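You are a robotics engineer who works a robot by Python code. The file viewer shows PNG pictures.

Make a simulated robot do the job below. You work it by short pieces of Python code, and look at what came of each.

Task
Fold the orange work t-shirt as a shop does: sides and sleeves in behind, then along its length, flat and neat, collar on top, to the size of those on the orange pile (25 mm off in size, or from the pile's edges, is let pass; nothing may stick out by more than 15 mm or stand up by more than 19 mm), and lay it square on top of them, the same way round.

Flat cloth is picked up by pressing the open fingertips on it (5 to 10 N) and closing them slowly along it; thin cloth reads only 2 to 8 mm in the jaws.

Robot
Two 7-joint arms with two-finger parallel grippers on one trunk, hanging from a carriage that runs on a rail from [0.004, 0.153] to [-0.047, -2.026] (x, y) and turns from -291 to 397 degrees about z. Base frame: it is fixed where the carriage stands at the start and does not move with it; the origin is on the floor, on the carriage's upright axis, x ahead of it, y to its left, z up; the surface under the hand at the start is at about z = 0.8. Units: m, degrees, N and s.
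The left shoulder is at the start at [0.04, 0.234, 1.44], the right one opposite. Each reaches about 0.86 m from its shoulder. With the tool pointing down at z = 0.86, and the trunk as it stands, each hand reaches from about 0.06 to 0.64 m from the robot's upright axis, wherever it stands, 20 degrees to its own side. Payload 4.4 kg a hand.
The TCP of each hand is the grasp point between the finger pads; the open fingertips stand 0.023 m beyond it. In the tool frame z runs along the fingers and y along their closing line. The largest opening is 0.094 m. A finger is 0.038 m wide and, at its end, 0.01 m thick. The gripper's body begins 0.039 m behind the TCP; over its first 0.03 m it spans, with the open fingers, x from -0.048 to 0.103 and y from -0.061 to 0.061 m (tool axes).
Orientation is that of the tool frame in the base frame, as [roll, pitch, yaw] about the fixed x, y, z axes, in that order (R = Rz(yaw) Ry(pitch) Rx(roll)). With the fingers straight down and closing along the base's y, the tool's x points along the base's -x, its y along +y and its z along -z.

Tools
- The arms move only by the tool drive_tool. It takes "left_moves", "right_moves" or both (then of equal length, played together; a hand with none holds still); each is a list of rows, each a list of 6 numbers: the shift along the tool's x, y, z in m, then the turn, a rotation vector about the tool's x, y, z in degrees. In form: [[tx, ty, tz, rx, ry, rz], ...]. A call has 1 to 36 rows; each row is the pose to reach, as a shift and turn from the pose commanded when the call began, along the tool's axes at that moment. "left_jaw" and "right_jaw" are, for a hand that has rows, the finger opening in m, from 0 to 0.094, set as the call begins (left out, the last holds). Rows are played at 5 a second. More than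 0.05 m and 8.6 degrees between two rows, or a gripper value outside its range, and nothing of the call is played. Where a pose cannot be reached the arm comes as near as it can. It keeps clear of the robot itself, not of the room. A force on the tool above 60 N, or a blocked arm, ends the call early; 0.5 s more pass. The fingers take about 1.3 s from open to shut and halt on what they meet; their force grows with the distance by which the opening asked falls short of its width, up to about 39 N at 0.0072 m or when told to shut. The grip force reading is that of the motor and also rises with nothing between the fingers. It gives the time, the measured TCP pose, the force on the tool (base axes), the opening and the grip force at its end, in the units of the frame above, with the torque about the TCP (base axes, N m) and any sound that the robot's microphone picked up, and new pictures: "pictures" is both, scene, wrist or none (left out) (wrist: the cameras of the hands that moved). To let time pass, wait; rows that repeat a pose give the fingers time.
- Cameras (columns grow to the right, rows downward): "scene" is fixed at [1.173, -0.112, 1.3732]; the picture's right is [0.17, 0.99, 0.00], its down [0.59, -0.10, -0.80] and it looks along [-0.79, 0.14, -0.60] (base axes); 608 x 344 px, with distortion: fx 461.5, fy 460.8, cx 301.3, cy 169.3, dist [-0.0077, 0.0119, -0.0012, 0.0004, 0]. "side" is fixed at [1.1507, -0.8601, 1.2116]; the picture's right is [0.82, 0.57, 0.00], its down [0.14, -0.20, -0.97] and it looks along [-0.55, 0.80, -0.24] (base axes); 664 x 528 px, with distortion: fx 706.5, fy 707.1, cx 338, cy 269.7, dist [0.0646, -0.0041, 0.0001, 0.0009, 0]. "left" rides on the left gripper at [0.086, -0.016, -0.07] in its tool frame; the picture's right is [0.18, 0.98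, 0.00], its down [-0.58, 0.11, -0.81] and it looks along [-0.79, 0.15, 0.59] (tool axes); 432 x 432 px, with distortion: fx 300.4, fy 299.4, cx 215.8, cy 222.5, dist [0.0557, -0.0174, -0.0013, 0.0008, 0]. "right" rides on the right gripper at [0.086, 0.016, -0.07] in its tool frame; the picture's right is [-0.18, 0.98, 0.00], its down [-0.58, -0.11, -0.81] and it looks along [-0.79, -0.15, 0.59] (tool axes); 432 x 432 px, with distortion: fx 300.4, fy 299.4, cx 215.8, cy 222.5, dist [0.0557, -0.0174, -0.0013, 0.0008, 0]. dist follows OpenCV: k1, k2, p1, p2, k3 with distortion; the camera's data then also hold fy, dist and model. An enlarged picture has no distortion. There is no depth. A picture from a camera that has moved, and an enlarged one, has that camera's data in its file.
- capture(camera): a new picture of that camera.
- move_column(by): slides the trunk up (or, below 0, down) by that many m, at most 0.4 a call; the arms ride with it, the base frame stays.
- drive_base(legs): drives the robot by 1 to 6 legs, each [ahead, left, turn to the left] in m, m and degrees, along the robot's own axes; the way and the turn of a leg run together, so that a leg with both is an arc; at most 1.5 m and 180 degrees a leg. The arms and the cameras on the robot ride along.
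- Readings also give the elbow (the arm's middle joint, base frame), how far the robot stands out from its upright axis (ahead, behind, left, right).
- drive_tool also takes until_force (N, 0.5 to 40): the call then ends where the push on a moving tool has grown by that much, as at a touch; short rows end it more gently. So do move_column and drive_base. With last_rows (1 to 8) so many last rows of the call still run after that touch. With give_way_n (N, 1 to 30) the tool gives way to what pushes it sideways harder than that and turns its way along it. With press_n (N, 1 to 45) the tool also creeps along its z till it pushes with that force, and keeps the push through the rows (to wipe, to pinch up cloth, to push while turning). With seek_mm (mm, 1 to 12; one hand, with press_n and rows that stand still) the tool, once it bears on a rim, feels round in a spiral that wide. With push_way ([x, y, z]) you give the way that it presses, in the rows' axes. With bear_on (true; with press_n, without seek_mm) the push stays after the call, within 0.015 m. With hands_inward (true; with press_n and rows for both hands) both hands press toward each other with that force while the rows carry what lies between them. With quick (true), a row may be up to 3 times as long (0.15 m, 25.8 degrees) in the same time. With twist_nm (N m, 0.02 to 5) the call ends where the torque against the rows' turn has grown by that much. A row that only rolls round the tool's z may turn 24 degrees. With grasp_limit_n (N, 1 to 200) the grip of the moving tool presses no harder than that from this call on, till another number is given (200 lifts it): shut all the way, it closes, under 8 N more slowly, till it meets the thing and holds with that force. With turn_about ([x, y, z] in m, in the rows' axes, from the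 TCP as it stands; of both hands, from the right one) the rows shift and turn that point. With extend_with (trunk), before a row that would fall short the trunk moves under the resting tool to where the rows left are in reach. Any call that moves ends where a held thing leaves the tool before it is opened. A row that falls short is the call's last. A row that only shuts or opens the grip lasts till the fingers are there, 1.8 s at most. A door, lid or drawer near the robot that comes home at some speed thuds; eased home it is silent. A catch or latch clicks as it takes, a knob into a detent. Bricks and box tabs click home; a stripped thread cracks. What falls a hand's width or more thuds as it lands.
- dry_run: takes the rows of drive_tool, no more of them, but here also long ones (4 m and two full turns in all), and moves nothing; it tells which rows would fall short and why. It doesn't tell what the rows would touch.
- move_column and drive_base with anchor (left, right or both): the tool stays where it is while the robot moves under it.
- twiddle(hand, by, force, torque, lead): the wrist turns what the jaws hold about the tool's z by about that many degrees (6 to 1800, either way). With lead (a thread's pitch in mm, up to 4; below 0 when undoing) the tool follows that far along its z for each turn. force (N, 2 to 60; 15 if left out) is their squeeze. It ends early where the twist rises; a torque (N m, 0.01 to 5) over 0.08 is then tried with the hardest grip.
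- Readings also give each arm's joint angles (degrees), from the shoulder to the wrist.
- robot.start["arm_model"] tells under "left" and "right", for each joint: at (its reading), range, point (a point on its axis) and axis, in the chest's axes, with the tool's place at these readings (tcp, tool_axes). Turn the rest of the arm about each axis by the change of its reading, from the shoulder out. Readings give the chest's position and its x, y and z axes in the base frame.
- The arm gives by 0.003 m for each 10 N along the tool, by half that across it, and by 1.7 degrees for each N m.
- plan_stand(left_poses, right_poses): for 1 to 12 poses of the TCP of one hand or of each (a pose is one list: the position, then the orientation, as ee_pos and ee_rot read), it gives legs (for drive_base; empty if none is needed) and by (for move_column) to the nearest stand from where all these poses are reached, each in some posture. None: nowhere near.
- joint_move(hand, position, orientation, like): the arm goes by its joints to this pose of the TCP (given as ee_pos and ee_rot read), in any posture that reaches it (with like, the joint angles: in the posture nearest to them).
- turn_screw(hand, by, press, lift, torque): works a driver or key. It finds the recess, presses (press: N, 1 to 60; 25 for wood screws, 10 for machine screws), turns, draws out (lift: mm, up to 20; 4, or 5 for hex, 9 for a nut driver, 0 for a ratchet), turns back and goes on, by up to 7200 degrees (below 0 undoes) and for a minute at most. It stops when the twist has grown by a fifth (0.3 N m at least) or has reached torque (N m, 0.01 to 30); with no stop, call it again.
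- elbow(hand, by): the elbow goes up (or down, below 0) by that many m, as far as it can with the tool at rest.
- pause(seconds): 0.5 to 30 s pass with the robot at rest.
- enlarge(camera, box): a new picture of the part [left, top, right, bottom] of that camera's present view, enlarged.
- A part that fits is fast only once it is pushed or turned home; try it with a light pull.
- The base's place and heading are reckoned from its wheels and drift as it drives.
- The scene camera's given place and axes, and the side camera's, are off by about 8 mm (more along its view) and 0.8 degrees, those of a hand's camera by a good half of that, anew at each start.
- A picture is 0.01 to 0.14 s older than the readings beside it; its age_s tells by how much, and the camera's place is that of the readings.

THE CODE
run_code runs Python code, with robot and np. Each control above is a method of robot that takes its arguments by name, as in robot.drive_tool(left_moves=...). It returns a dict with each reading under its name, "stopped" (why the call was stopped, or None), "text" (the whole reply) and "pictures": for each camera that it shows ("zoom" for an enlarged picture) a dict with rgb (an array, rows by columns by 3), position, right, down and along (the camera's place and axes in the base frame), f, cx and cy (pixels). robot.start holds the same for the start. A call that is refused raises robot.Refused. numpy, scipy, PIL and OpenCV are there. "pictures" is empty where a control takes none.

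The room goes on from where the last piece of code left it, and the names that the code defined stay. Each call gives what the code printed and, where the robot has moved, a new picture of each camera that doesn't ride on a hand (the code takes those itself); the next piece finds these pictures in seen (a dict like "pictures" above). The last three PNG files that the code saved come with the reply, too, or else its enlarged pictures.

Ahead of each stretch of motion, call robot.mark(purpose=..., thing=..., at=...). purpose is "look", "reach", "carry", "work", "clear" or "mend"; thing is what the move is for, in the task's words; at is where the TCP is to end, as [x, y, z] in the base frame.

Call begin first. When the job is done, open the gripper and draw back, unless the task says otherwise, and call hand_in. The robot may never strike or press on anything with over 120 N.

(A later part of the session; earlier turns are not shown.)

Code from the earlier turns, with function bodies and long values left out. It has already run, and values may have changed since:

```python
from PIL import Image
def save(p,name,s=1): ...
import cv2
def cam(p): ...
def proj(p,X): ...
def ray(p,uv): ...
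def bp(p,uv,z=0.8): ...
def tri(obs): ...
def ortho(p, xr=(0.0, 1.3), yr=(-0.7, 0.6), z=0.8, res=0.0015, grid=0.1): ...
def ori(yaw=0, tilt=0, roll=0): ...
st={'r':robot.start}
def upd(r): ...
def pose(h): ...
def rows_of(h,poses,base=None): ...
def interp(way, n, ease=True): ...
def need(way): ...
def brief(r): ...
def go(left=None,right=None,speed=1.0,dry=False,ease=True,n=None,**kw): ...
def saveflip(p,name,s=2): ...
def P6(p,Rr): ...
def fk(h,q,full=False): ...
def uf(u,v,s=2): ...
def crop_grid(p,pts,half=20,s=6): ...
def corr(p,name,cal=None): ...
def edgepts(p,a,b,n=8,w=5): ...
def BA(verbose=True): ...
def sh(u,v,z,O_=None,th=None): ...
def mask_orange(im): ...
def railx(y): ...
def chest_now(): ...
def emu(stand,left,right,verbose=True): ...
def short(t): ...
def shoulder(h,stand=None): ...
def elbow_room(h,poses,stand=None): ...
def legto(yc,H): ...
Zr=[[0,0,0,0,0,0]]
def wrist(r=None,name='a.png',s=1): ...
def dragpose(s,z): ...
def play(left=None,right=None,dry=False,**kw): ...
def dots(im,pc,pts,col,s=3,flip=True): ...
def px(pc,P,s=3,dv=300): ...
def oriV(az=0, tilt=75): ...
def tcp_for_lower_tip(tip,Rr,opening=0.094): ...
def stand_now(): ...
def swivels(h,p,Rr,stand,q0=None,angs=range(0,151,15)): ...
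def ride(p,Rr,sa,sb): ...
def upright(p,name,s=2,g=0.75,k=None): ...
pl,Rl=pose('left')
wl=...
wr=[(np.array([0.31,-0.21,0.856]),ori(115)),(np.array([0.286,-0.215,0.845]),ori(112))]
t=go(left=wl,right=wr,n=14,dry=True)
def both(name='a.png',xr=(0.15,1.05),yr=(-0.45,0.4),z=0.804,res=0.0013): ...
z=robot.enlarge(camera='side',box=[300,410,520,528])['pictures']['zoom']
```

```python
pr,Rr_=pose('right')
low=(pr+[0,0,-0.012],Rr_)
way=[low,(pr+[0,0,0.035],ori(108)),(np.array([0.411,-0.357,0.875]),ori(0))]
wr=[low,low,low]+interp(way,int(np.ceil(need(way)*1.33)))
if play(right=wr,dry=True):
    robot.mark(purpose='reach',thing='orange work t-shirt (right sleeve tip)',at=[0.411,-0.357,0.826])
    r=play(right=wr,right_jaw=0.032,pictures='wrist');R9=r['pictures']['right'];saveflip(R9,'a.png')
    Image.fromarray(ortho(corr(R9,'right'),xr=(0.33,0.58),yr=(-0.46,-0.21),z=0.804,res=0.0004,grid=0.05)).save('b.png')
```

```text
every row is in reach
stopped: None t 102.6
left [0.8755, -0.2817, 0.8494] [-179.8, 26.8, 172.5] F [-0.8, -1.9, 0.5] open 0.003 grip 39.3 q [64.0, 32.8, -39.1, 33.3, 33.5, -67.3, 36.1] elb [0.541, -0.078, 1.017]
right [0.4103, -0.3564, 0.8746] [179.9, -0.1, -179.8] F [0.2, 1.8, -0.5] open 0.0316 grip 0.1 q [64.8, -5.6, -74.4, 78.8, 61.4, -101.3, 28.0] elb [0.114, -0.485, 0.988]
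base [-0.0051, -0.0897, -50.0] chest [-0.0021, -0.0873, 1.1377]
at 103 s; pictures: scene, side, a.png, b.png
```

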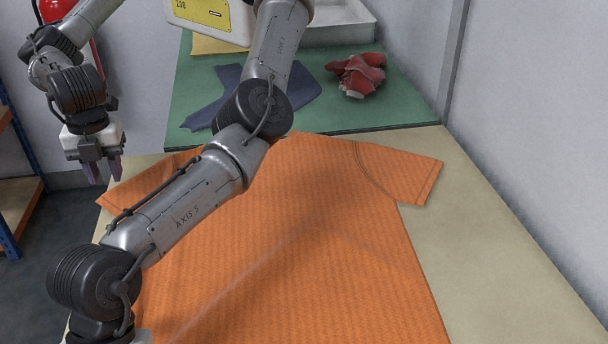

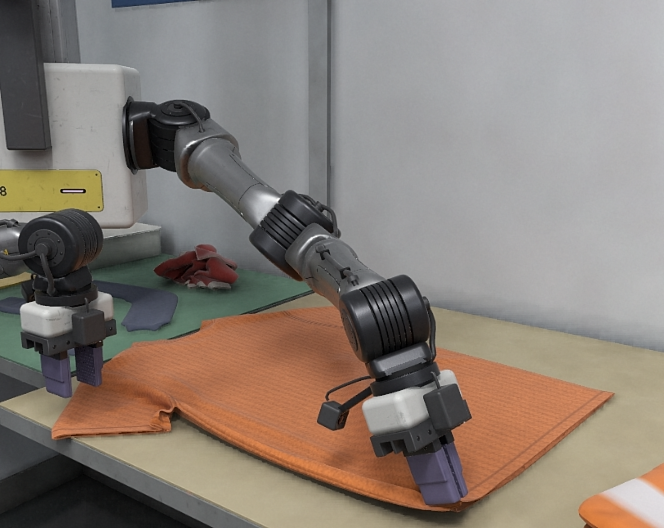

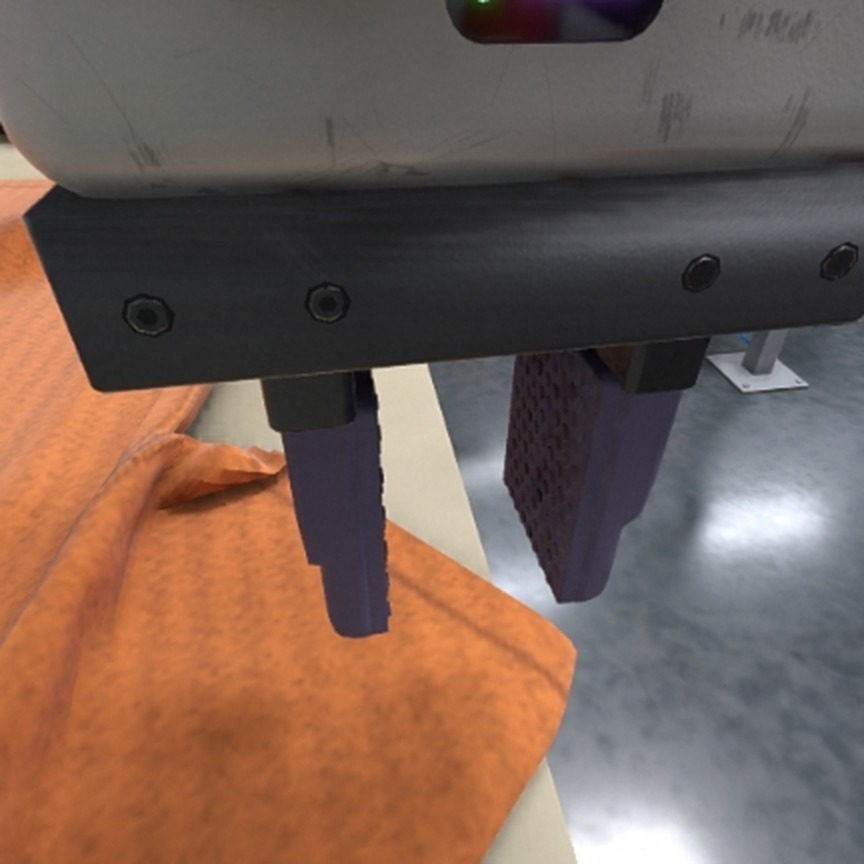

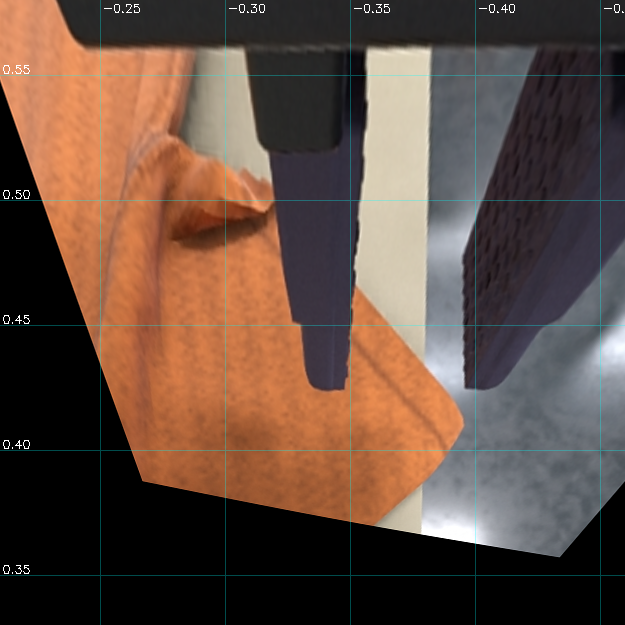

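```python
def press(hands,n=7,rows=3):
    for i in range(3):
        hs=[h for h in hands if st['r'][h+'_ft_force'][2]<4.5]
        if not hs: break
        r=upd(robot.drive_tool(**{h+'_moves':Zr*rows for h in hs},press_n=n));brief(r)
def shut(hands,n=7,**kw):
    a={}
    for h in hands: a[h+'_moves']=Zr*3;a[h+'_jaw']=0
    r=upd(robot.drive_tool(**a,press_n=n,**kw));brief(r);return r
r=go(right=[([0.411,-0.360,0.8235],ori(0))],n=5)
press(['right']);r=shut(['right'],pictures='wrist');Ra=r['pictures']['right']
if r['right_opening']>0.0015:
    pr,Rr_=pose('right')
    robot.mark(purpose='mend',thing='orange work t-shirt (draw the sleeve out)',at=[0.37,-0.425,0.85])
    r=go(right=[(pr+[-0.004,-0.005,0.022],ori(-2)),([0.37,-0.425,0.852],ori(-10))],n=7,pictures='wrist')
    Image.fromarray(np.hstack([Ra['rgb'][::-1,::-1],r['pictures']['right']['rgb'][::-1,::-1]])).save('a.png')
```

```text
stopped: None t 104.1
left [0.8758, -0.2819, 0.8494] [-179.8, 26.8, 172.5] F [-0.4, -2.9, -0.3] open 0.003 grip 38.8 q [64.0, 32.6, -39.1, 32.9, 33.5, -66.9, 36.0] elb [0.54, -0.079, 1.019]
right [0.4115, -0.3602, 0.8252] [179.9, -0.1, -179.7] F [-0.3, -0.3, 5.9] open 0.0316 grip 0.1 q [61.7, -5.4, -77.7, 75.0, 58.9, -95.8, 25.6] elb [0.107, -0.478, 0.97]
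base [-0.0051, -0.0897, -50.0] chest [-0.0019, -0.0875, 1.14]
stopped: None t 109.6
left [0.876, -0.2819, 0.8497] [-179.8, 26.8, 172.5] F [-0.4, -2.9, -0.3] open 0.003 grip 38.7 q [64.0, 32.7, -39.1, 32.9, 33.5, -67.0, 36.0] elb [0.54, -0.079, 1.019]
right [0.4118, -0.3603, 0.8253] [179.9, 0.3, 180.0] F [1.2, -0.5, 6.3] open 0.004 grip 7.3 q [61.6, -5.2, -77.6, 75.3, 58.6, -95.6, 25.9] elb [0.106, -0.479, 0.97]
base [-0.0051, -0.0897, -50.0] chest [-0.0017, -0.0874, 1.1398]
stopped: None t 111.4
left [0.8756, -0.2819, 0.8496] [-179.7, 26.8, 172.5] F [-1.3, -3.3, -0.5] open 0.003 grip 38.8 q [64.0, 32.7, -39.1, 33.0, 33.5, -67.0, 36.0] elb [0.54, -0.079, 1.019]
right [0.37, -0.4247, 0.85] [-180.0, -0.2, 170.2] F [1.8, 0.3, 0.7] open 0.004 grip 7.1 q [61.8, 4.4, -72.8, 84.0, 60.1, -100.2, 32.6] elb [0.062, -0.525, 0.97]
base [-0.0051, -0.0897, -50.0] chest [-0.002, -0.0873, 1.1398]
at 112 s; pictures: scene, side, a.png
```

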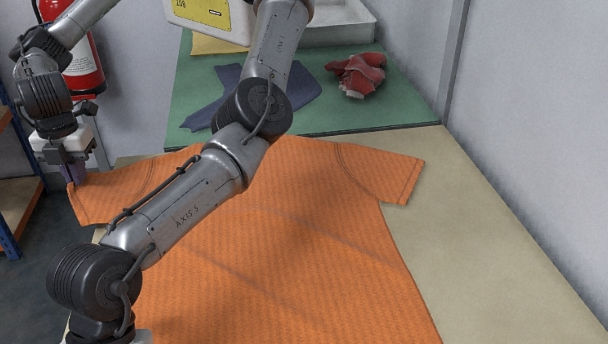

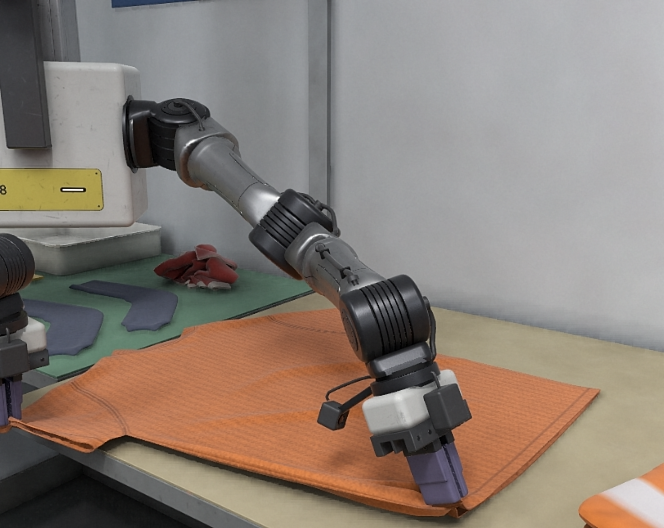

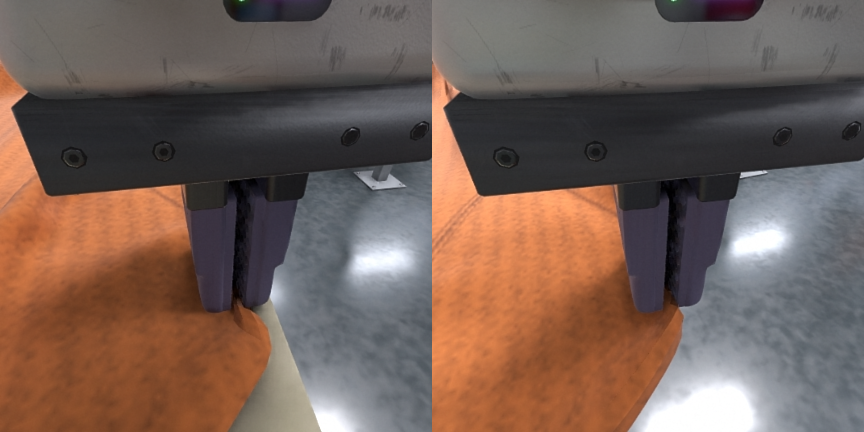

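```python
S_=(-0.29,-52,1.14)
print(emu(S_,[([0.8,-0.25,0.88],ori(0,10)),pose('left'),([0.865,-0.315,0.825],ori(0))],[([0.35,-0.5,0.9],ori(0)),pose('right'),pose('right')],False))
robot.mark(purpose='mend',thing='orange work t-shirt (new grip on the hem corner)',at=[0.868,-0.30,0.826])
r=upd(robot.drive_base(legs=[legto(-0.29,-52)],anchor='both'));brief(r)
both()
z=robot.enlarge(camera='side',box=[300,410,520,528])['pictures']['zoom'];save(z,'c.png',1.5)
```

```text
every row is in reach
stopped: None t 116.4
left [0.8756, -0.2849, 0.8499] [-179.8, 26.8, 172.4] F [0.3, -2.6, 0.4] open 0.003 grip 38.8 q [36.6, 62.4, -28.7, 64.4, 50.1, -68.0, 36.8] elb [0.541, -0.081, 1.007]
right [0.3691, -0.4272, 0.8492] [-180.0, -0.1, 169.6] F [1.5, 0.2, 0.2] open 0.004 grip 7.3 q [56.1, -14.6, -80.2, 86.8, 55.2, -104.5, 52.4] elb [0.115, -0.622, 0.948]
base [-0.0062, -0.2888, -52.0] chest [-0.0065, -0.2888, 1.141]
at 116 s; pictures: scene, side, a.png, c.png
```

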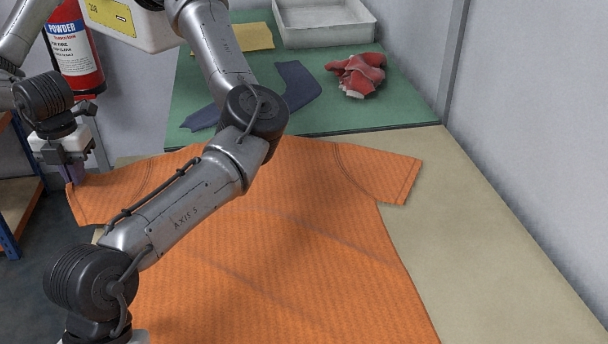

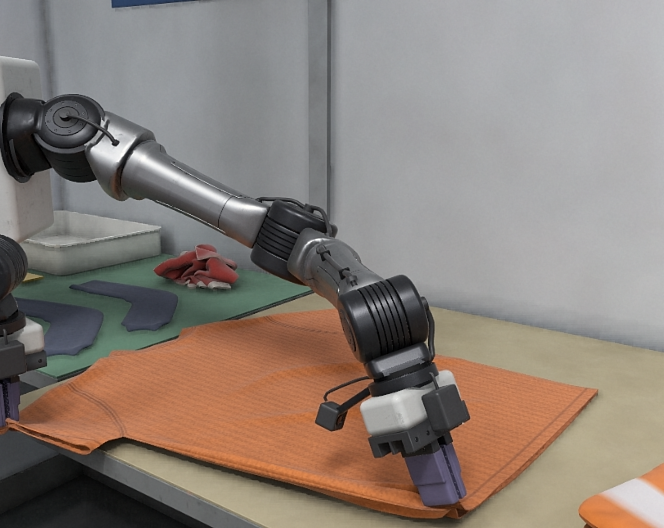

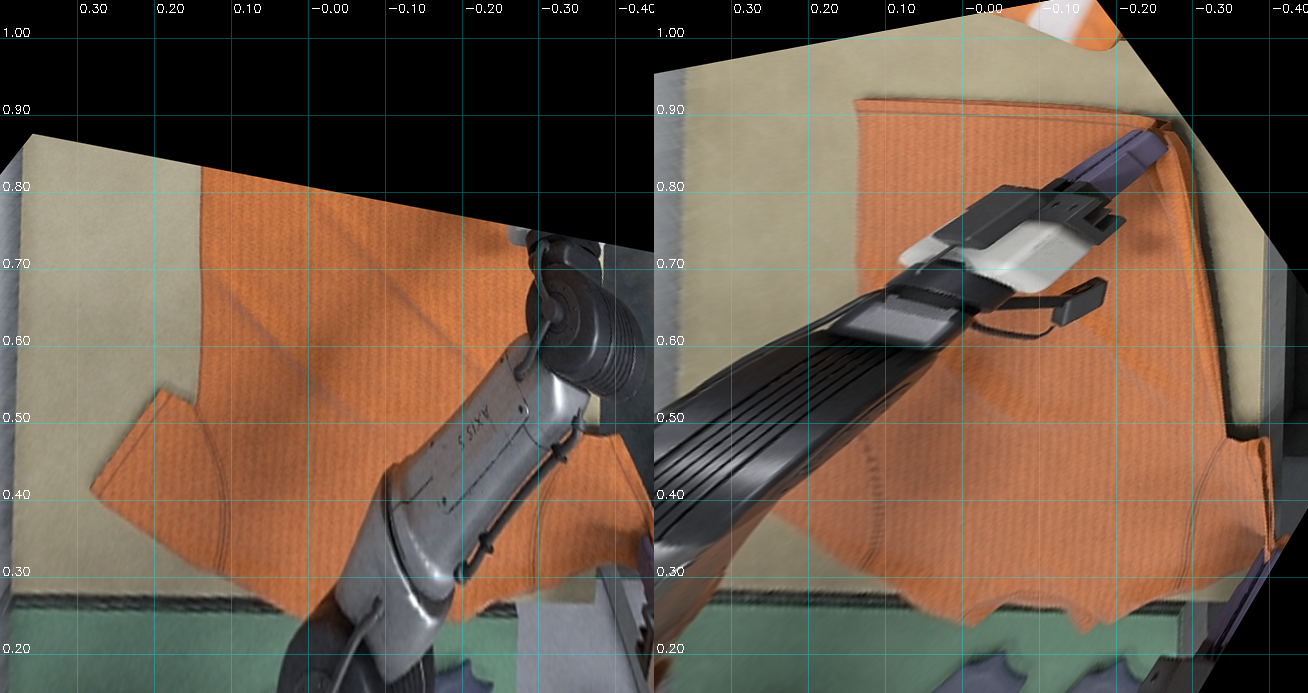

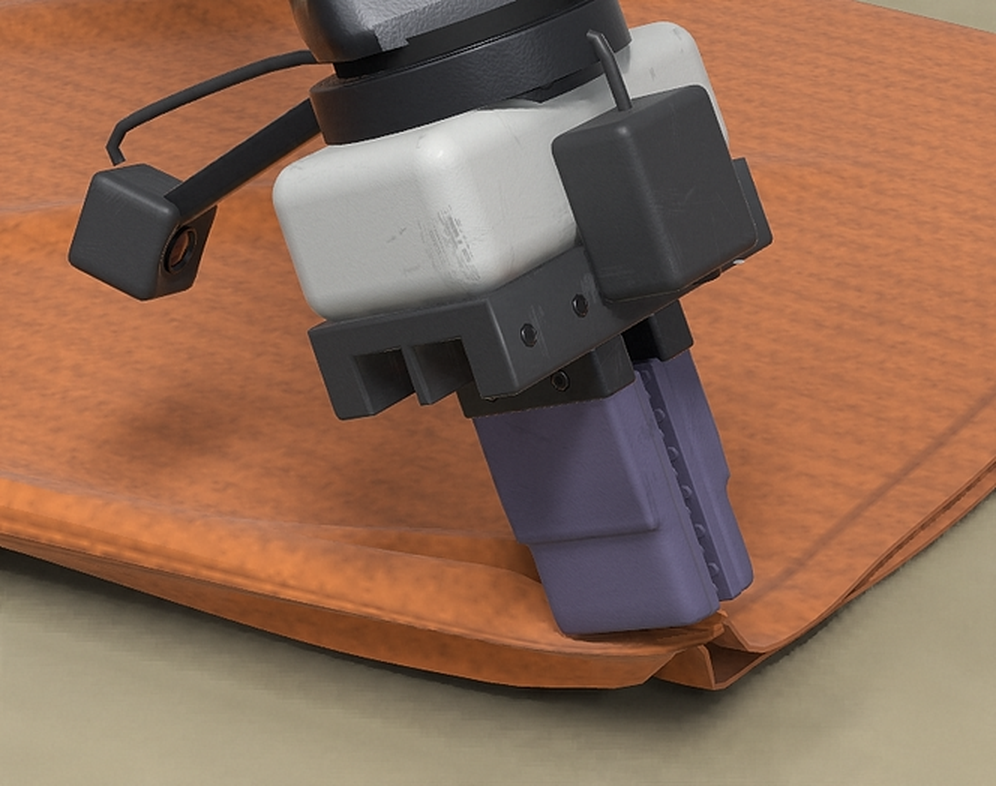

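```python
pl,Rl=pose('left')
a=(np.array([0.874,-0.29,0.8275]),ori(0,1))
b=[(np.array([0.873,-0.29-d,0.8268]),ori(0,1)) for d in(0.0,0.006,0.014,0.022,0.028,0.03)]+[(np.array([0.868,-0.324,0.845]),ori(0,1)),(np.array([0.866,-0.328,0.866]),ori(0,1))]
if play(interp([pose('left'),a],5)+b,dry=True):
    r=go(left=[a],n=5)
    r=play(b,left_jaw=0.056,pictures='wrist');La=r['pictures']['left'];saveflip(La,'a.png')
    Image.fromarray(ortho(corr(La,'left'),xr=(0.78,1.03),yr=(-0.43,-0.18),z=0.804,res=0.0004,grid=0.05)).save('b.png')
    z=robot.enlarge(camera='side',box=[300,410,520,528])['pictures']['zoom'];save(z,'c.png',1.5)
```

```text
every row is in reach
stopped: None t 117.8
left [0.8743, -0.2905, 0.8282] [180.0, 1.0, 179.9] F [-0.1, -1.0, 2.6] open 0.003 grip 38.8 q [58.9, 49.0, -32.9, 27.7, 52.1, -85.4, 21.7] elb [0.561, -0.194, 1.03]
right [0.3696, -0.4278, 0.8494] [-180.0, -0.1, 169.6] F [1.4, -0.6, 0.0] open 0.0038 grip 7.2 q [56.1, -14.6, -80.2, 86.8, 55.2, -104.5, 52.4] elb [0.115, -0.623, 0.948]
base [-0.0062, -0.2889, -52.0] chest [-0.0062, -0.289, 1.141]
stopped: None t 119.9
left [0.8657, -0.3276, 0.8657] [-180.0, 1.1, 179.9] F [1.6, 0.1, 1.5] open 0.0556 grip 0.1 q [60.2, 48.7, -32.6, 35.3, 51.0, -91.2, 27.7] elb [0.563, -0.197, 1.035]
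right [0.3694, -0.4278, 0.8494] [-180.0, -0.1, 169.6] F [0.5, -0.2, 0.9] open 0.0038 grip 6.5 q [56.1, -14.6, -80.2, 86.8, 55.2, -104.5, 52.4] elb [0.115, -0.623, 0.948]
base [-0.0062, -0.2889, -52.0] chest [-0.0064, -0.2891, 1.1409]
at 120 s; pictures: scene, side, a.png, b.png, c.png
```

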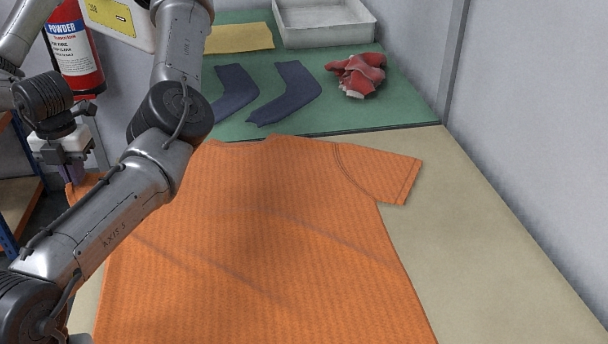

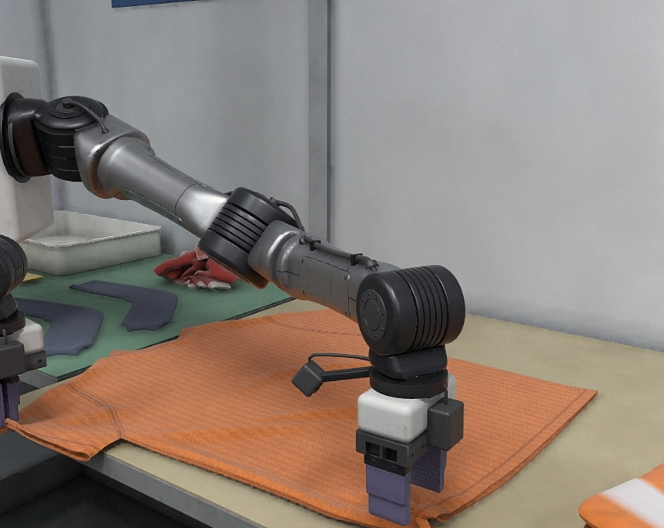

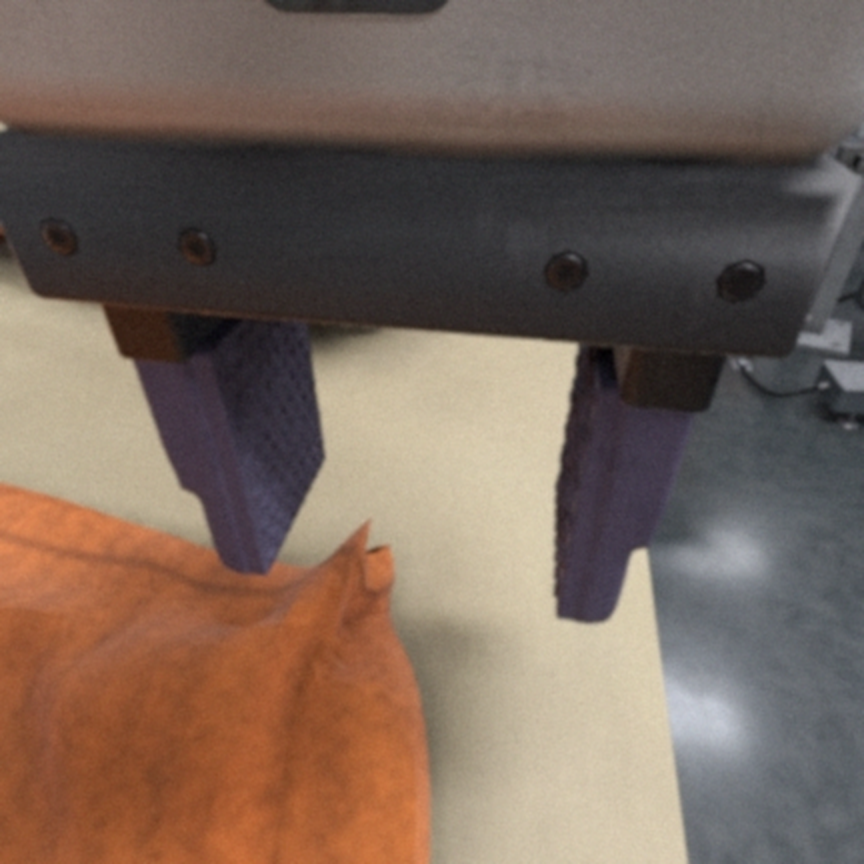

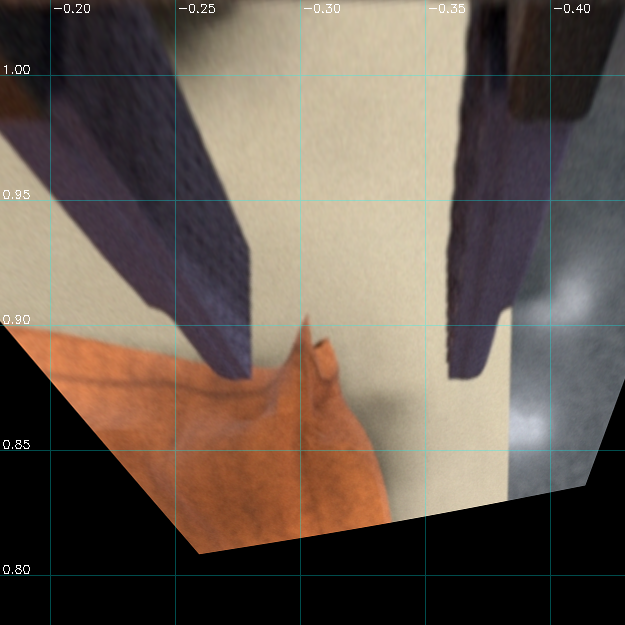

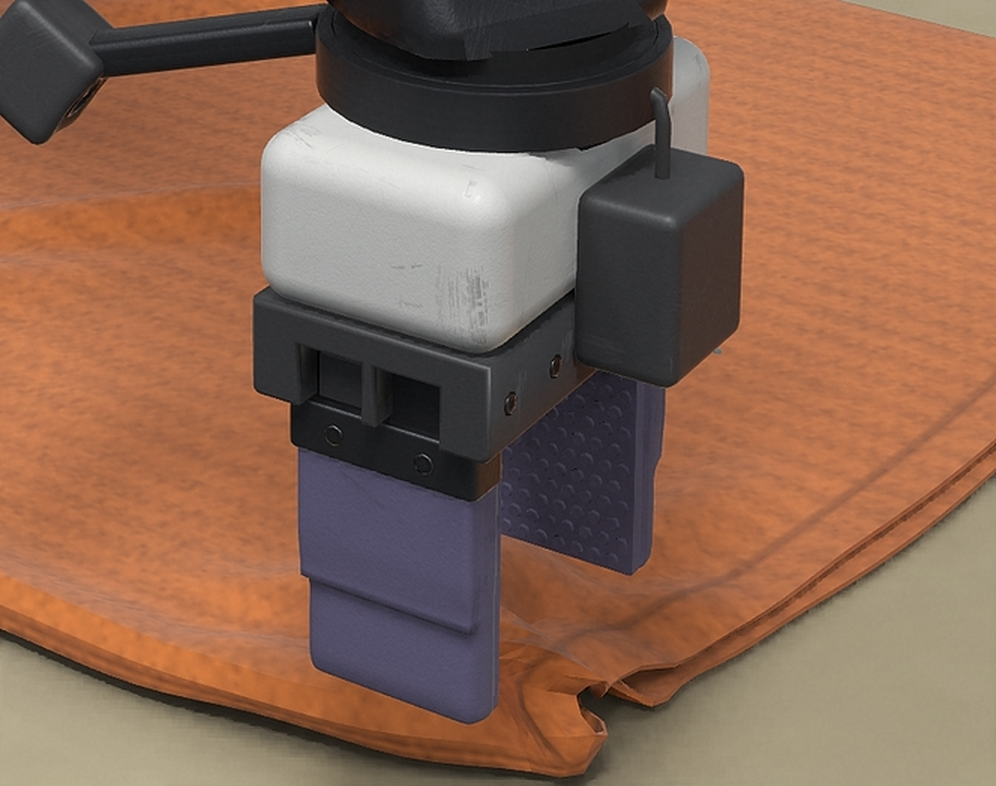

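```python
z=robot.enlarge(camera='side',box=[365,470,475,528])['pictures']['zoom'];save(z,'a.png',1.5)
Z14=robot.enlarge(camera='left',box=[205,80,325,200])['pictures']['zoom'];
im=cv2.resize(np.ascontiguousarray(Z14['rgb'][::-1,::-1]),(864,864),interpolation=cv2.INTER_CUBIC);Image.fromarray(np.clip(255*(im/255.)**0.75,0,255).astype(np.uint8)).save('b.png')
both('c.png')
```

```text
at 120 s; pictures: a.png, b.png, c.png
```

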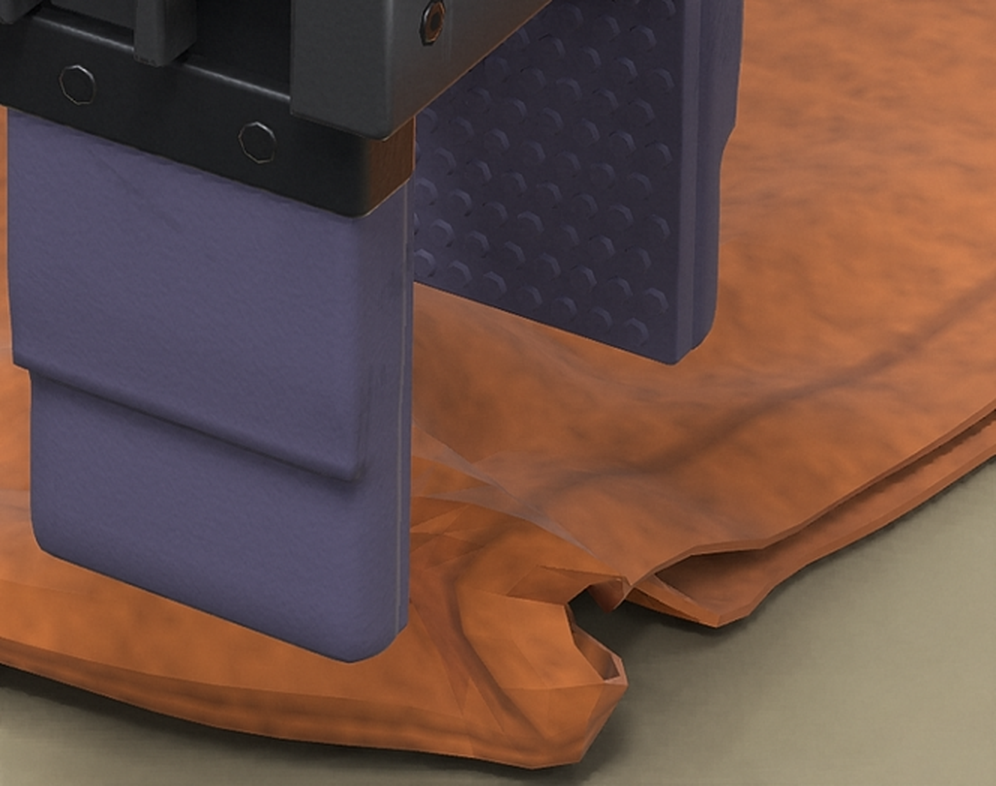

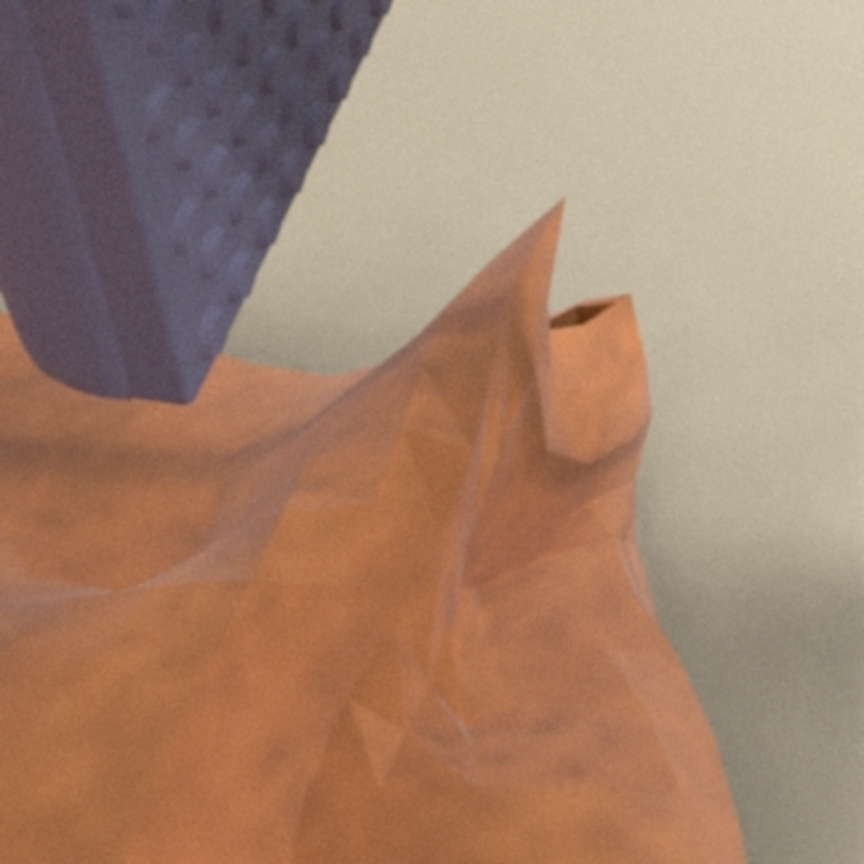

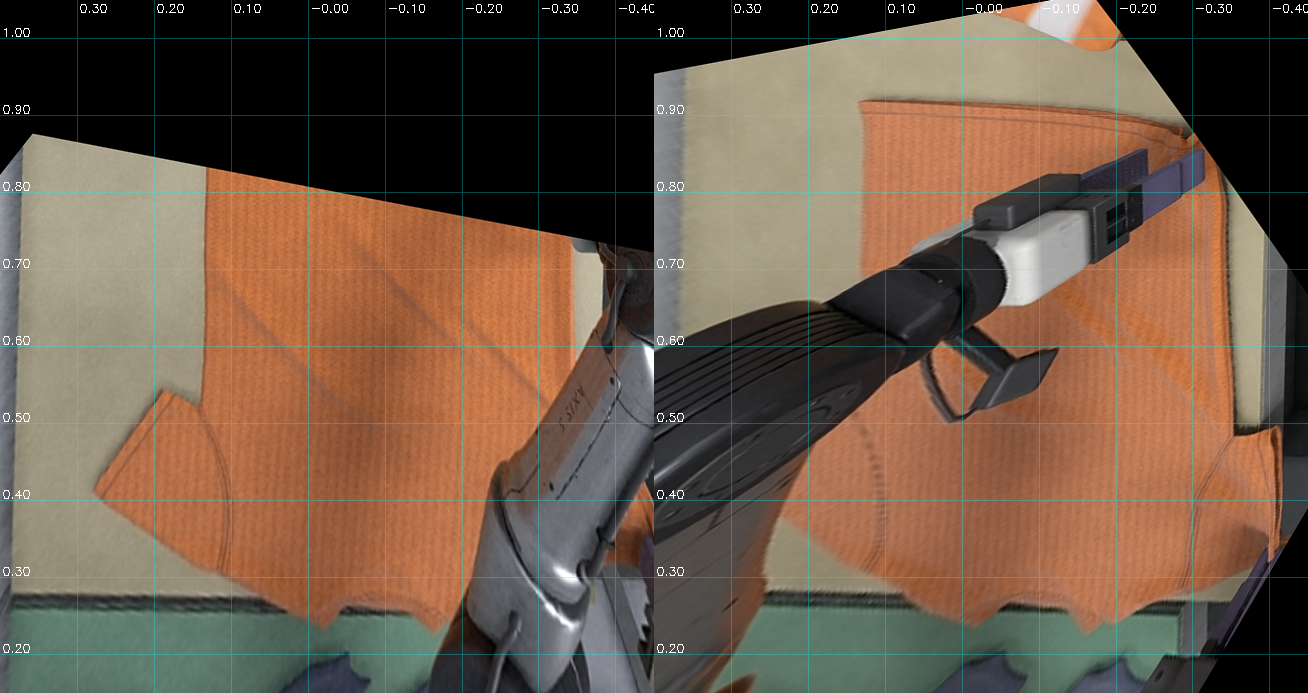

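```python
robot.mark(purpose='mend',thing='orange work t-shirt (smooth the puckered hem corner)',at=[0.867,-0.327,0.826])
r=go(left=[([0.867,-0.302,0.858],ori(0,1)),([0.867,-0.302,0.8232],ori(0,1))],n=7,left_jaw=0.02)
press(['left'],10)
La=robot.capture(camera='left')['pictures']['left']
pl,Rl=pose('left')
rows=[[0,-d,0,0,0,0] for d in(0.0,0.005,0.011,0.017,0.022,0.025,0.025)]
r=upd(robot.drive_tool(left_moves=rows,press_n=11,left_jaw=0.07,pictures='wrist'));brief(r)
Image.fromarray(np.hstack([La['rgb'][::-1,::-1],r['pictures']['left']['rgb'][::-1,::-1]])).resize((1296,648),Image.LANCZOS).save('a.png')
```

```text
stopped: None t 121.6
left [0.8683, -0.3019, 0.8265] [-180.0, 1.1, 179.9] F [-1.7, -1.6, 8.5] open 0.0196 grip 0.1 q [56.7, 48.9, -31.3, 31.7, 51.6, -86.5, 24.4] elb [0.559, -0.19, 1.022]
right [0.3704, -0.4278, 0.8497] [-180.0, -0.1, 169.6] F [0.5, 0.4, -0.2] open 0.0038 grip 6.7 q [56.1, -14.6, -80.2, 86.8, 55.2, -104.5, 52.4] elb [0.115, -0.623, 0.948]
base [-0.0062, -0.2889, -52.0] chest [-0.0056, -0.2891, 1.1412]
stopped: None t 124.1
left [0.8693, -0.3251, 0.8255] [179.1, 1.1, -179.8] F [0.7, 1.5, 13.2] open 0.0708 grip 0.6 q [61.1, 45.0, -33.0, 25.5, 48.7, -85.2, 23.9] elb [0.559, -0.221, 1.03]
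right [0.3708, -0.4271, 0.8497] [-180.0, -0.1, 169.6] F [0.6, 0.2, 0.5] open 0.0038 grip 7.0 q [56.1, -14.6, -80.2, 86.8, 55.2, -104.5, 52.4] elb [0.115, -0.623, 0.948]
base [-0.0062, -0.2889, -52.0] chest [-0.0052, -0.2885, 1.141]
at 124 s; pictures: scene, side, a.png
```

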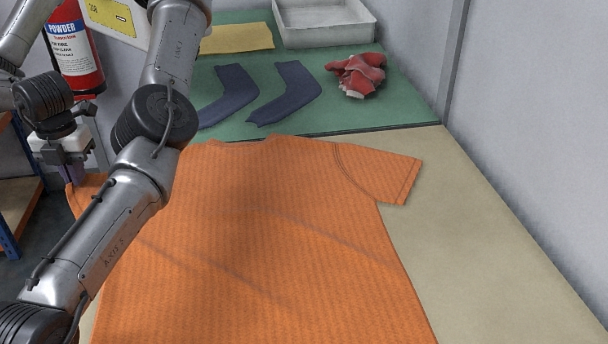

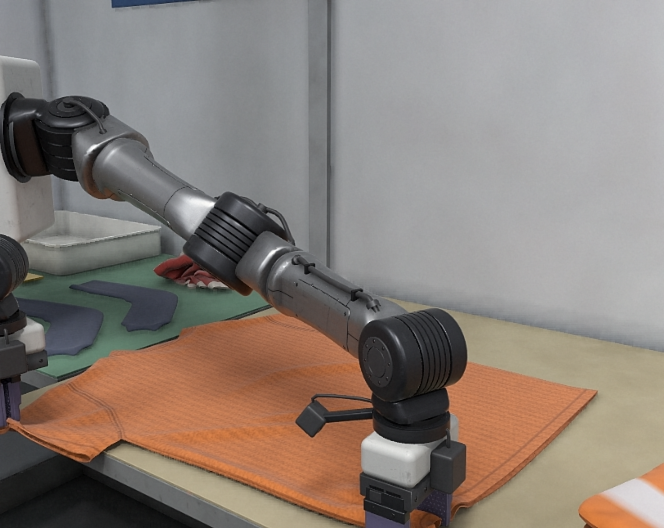

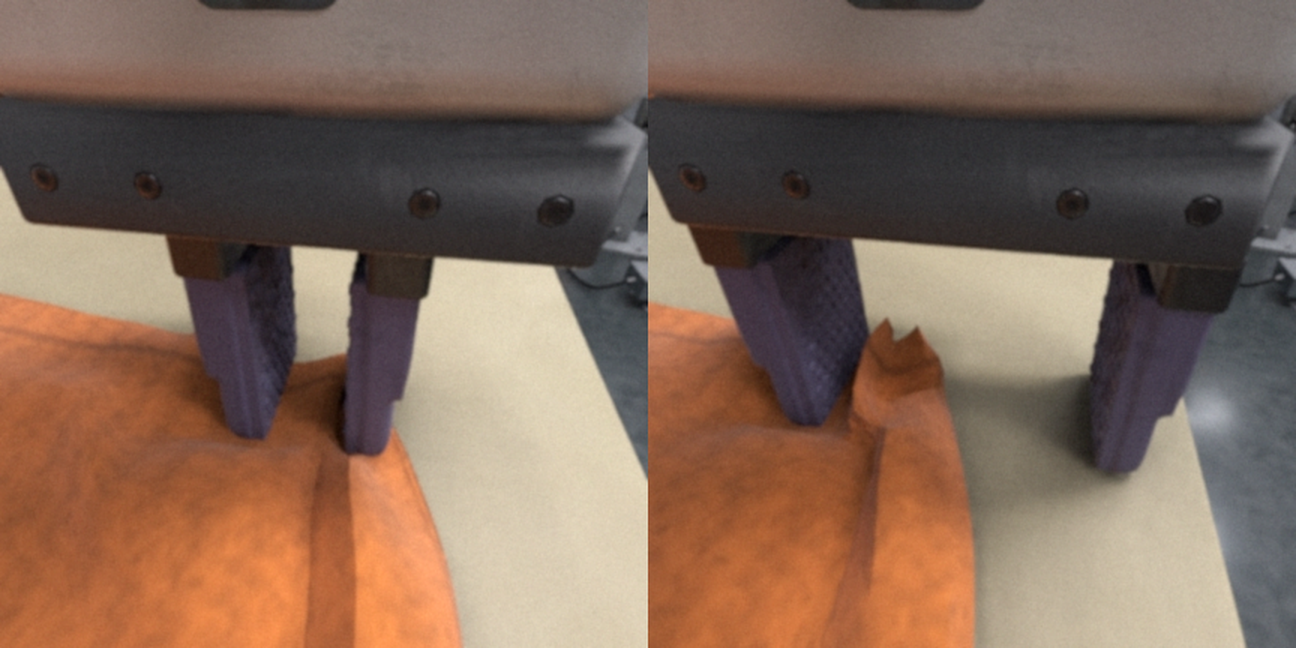

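```python
pl,Rl=pose('left')
robot.mark(purpose='reach',thing='orange work t-shirt (right side edge at the hem)',at=[0.84,-0.32,0.87])
r=go(left=[(pl+[0,0,0.025],ori(0,1)),([0.825,-0.318,0.872],ori(0))],n=5,pictures='wrist');La=r['pictures']['left']
z=robot.enlarge(camera='side',box=[385,480,475,528])['pictures']['zoom'];save(z,'a.png',1.5)
Z14=robot.enlarge(camera='left',box=[160,60,330,230])['pictures']['zoom'];
im=cv2.resize(np.ascontiguousarray(Z14['rgb'][::-1,::-1]),(864,864),interpolation=cv2.INTER_CUBIC);Image.fromarray(np.clip(255*(im/255.)**0.75,0,255).astype(np.uint8)).save('b.png')
Image.fromarray(ortho(corr(La,'left'),xr=(0.75,1.0),yr=(-0.43,-0.18),z=0.806,res=0.0004,grid=0.05)).save('c.png')
```

```text
stopped: None t 125.6
left [0.8227, -0.3192, 0.8668] [-179.3, 0.0, -179.9] F [0.5, -0.8, 0.4] open 0.0704 grip 0.0 q [46.6, 55.0, -26.1, 56.9, 56.8, -96.6, 38.4] elb [0.551, -0.136, 1.006]
right [0.3692, -0.4277, 0.8494] [-180.0, -0.2, 169.6] F [0.8, 0.3, -0.5] open 0.0038 grip 6.9 q [56.1, -14.6, -80.2, 86.8, 55.2, -104.5, 52.4] elb [0.115, -0.623, 0.948]
base [-0.0062, -0.2889, -52.0] chest [-0.0065, -0.289, 1.141]
at 126 s; pictures: scene, side, a.png, b.png, c.png
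```

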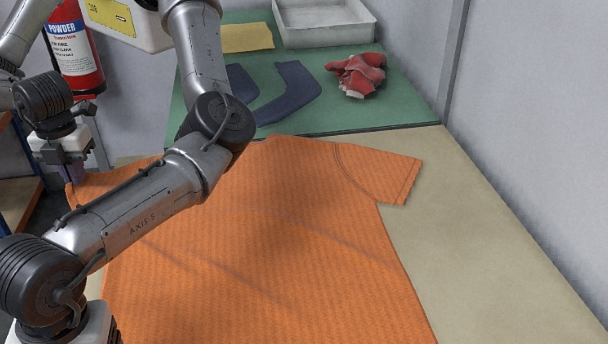

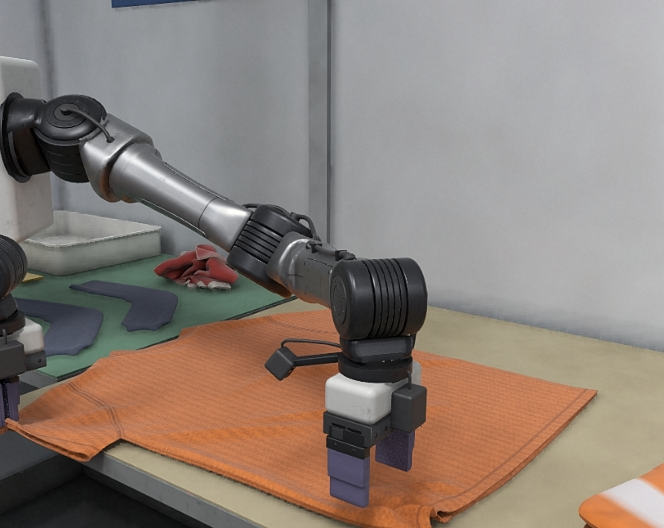

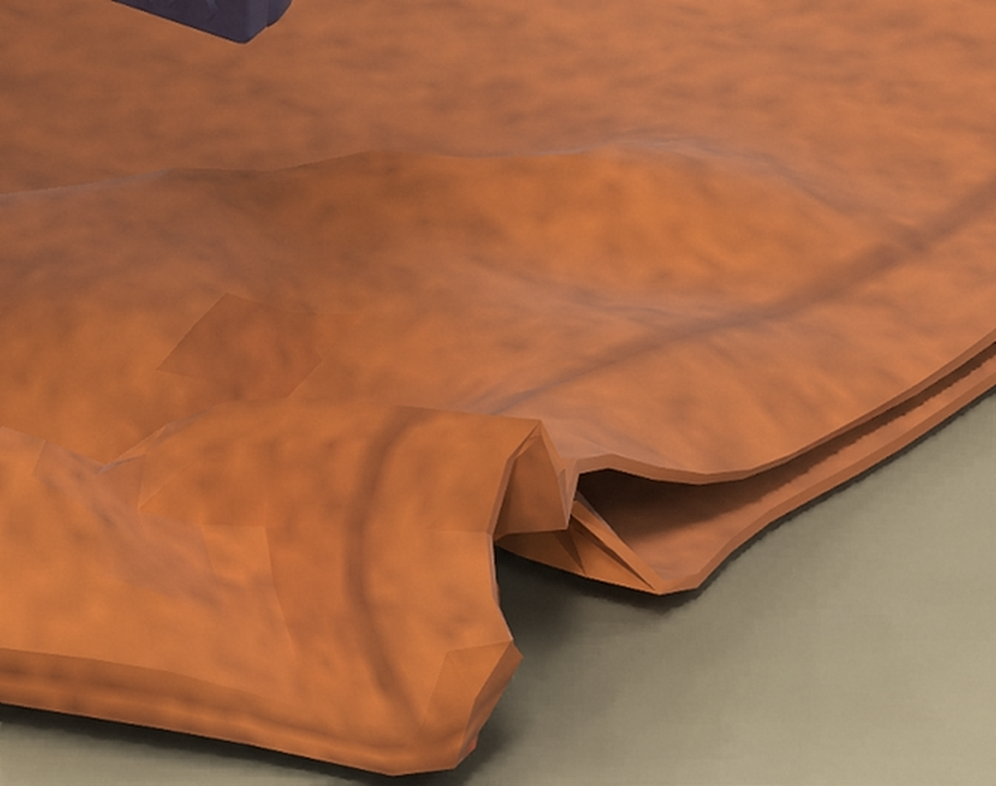

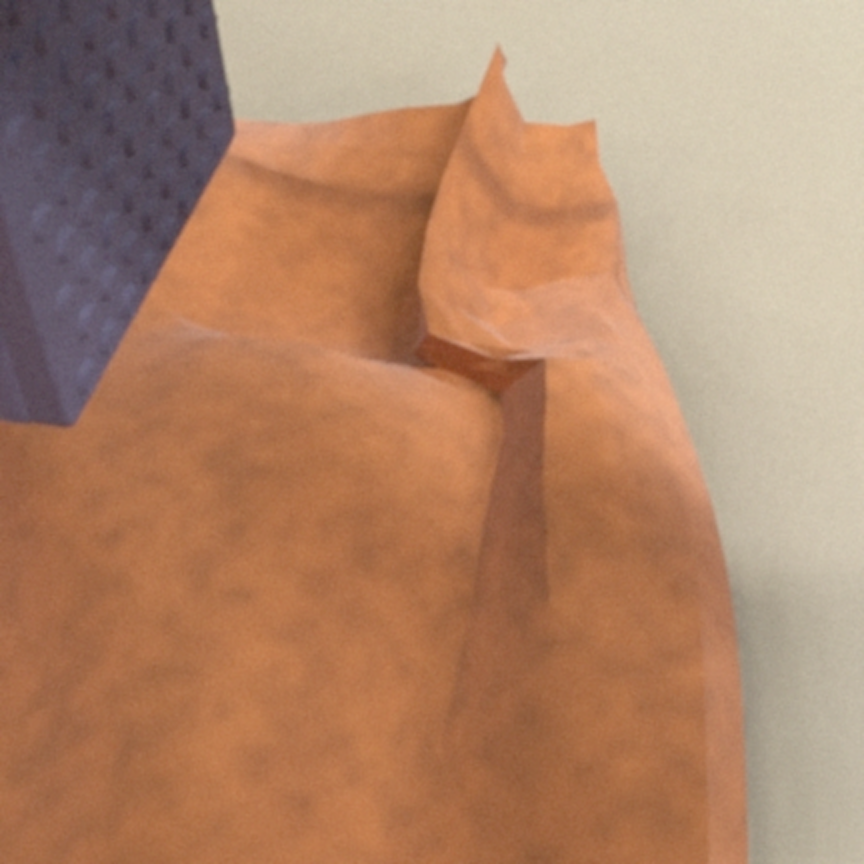

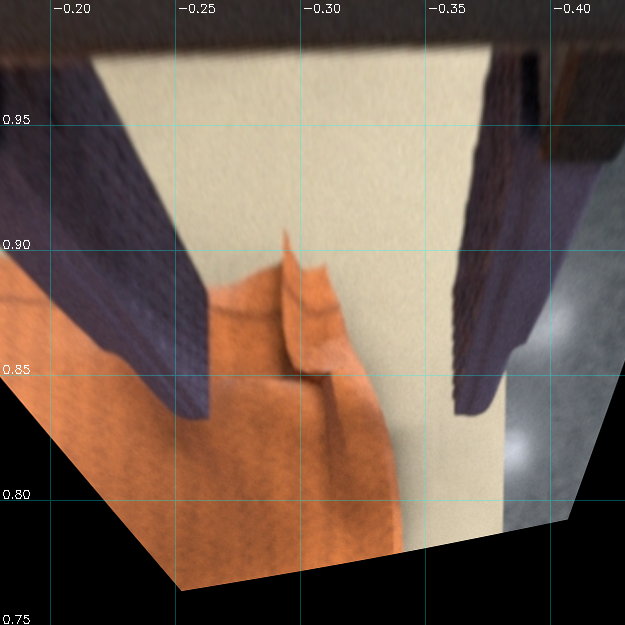

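```python
robot.mark(purpose='reach',thing='orange work t-shirt (right side seam at the hem)',at=[0.838,-0.323,0.825])
r=go(left=[([0.838,-0.323,0.856],ori(6)),([0.838,-0.323,0.823],ori(6))],n=7,left_jaw=0.027)
press(['left'])
La=robot.capture(camera='left')['pictures']['left']
r=shut(['left'],pictures='wrist')
Image.fromarray(np.hstack([La['rgb'][::-1,::-1],r['pictures']['left']['rgb'][::-1,::-1]])).resize((1296,648),Image.LANCZOS).save('a.png')
```

```text
stopped: None t 127.6
left [0.8392, -0.3229, 0.8257] [-179.8, 0.0, -174.0] F [-0.7, -0.7, 6.5] open 0.0268 grip 0.1 q [49.4, 50.3, -27.4, 45.3, 52.8, -91.2, 38.6] elb [0.551, -0.168, 0.999]
right [0.37, -0.4277, 0.8495] [-180.0, -0.1, 169.6] F [0.9, 0.3, -1.1] open 0.0038 grip 7.5 q [56.1, -14.6, -80.2, 86.8, 55.2, -104.5, 52.4] elb [0.115, -0.623, 0.948]
base [-0.0062, -0.2889, -52.0] chest [-0.0059, -0.289, 1.1411]
stopped: None t 128.9
left [0.8396, -0.3234, 0.8256] [-179.9, 0.3, -173.9] F [0.6, -2.1, 6.3] open 0.0022 grip 38.6 q [49.2, 50.3, -27.4, 45.6, 52.6, -91.0, 38.8] elb [0.55, -0.168, 0.999]
right [0.3702, -0.4278, 0.8496] [-180.0, -0.1, 169.6] F [0.9, 0.3, -1.0] open 0.0038 grip 7.2 q [56.1, -14.6, -80.2, 86.8, 55.2, -104.5, 52.4] elb [0.115, -0.623, 0.948]
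base [-0.0062, -0.2889, -52.0] chest [-0.0057, -0.2891, 1.141]
at 129 s; pictures: scene, side, a.png
```

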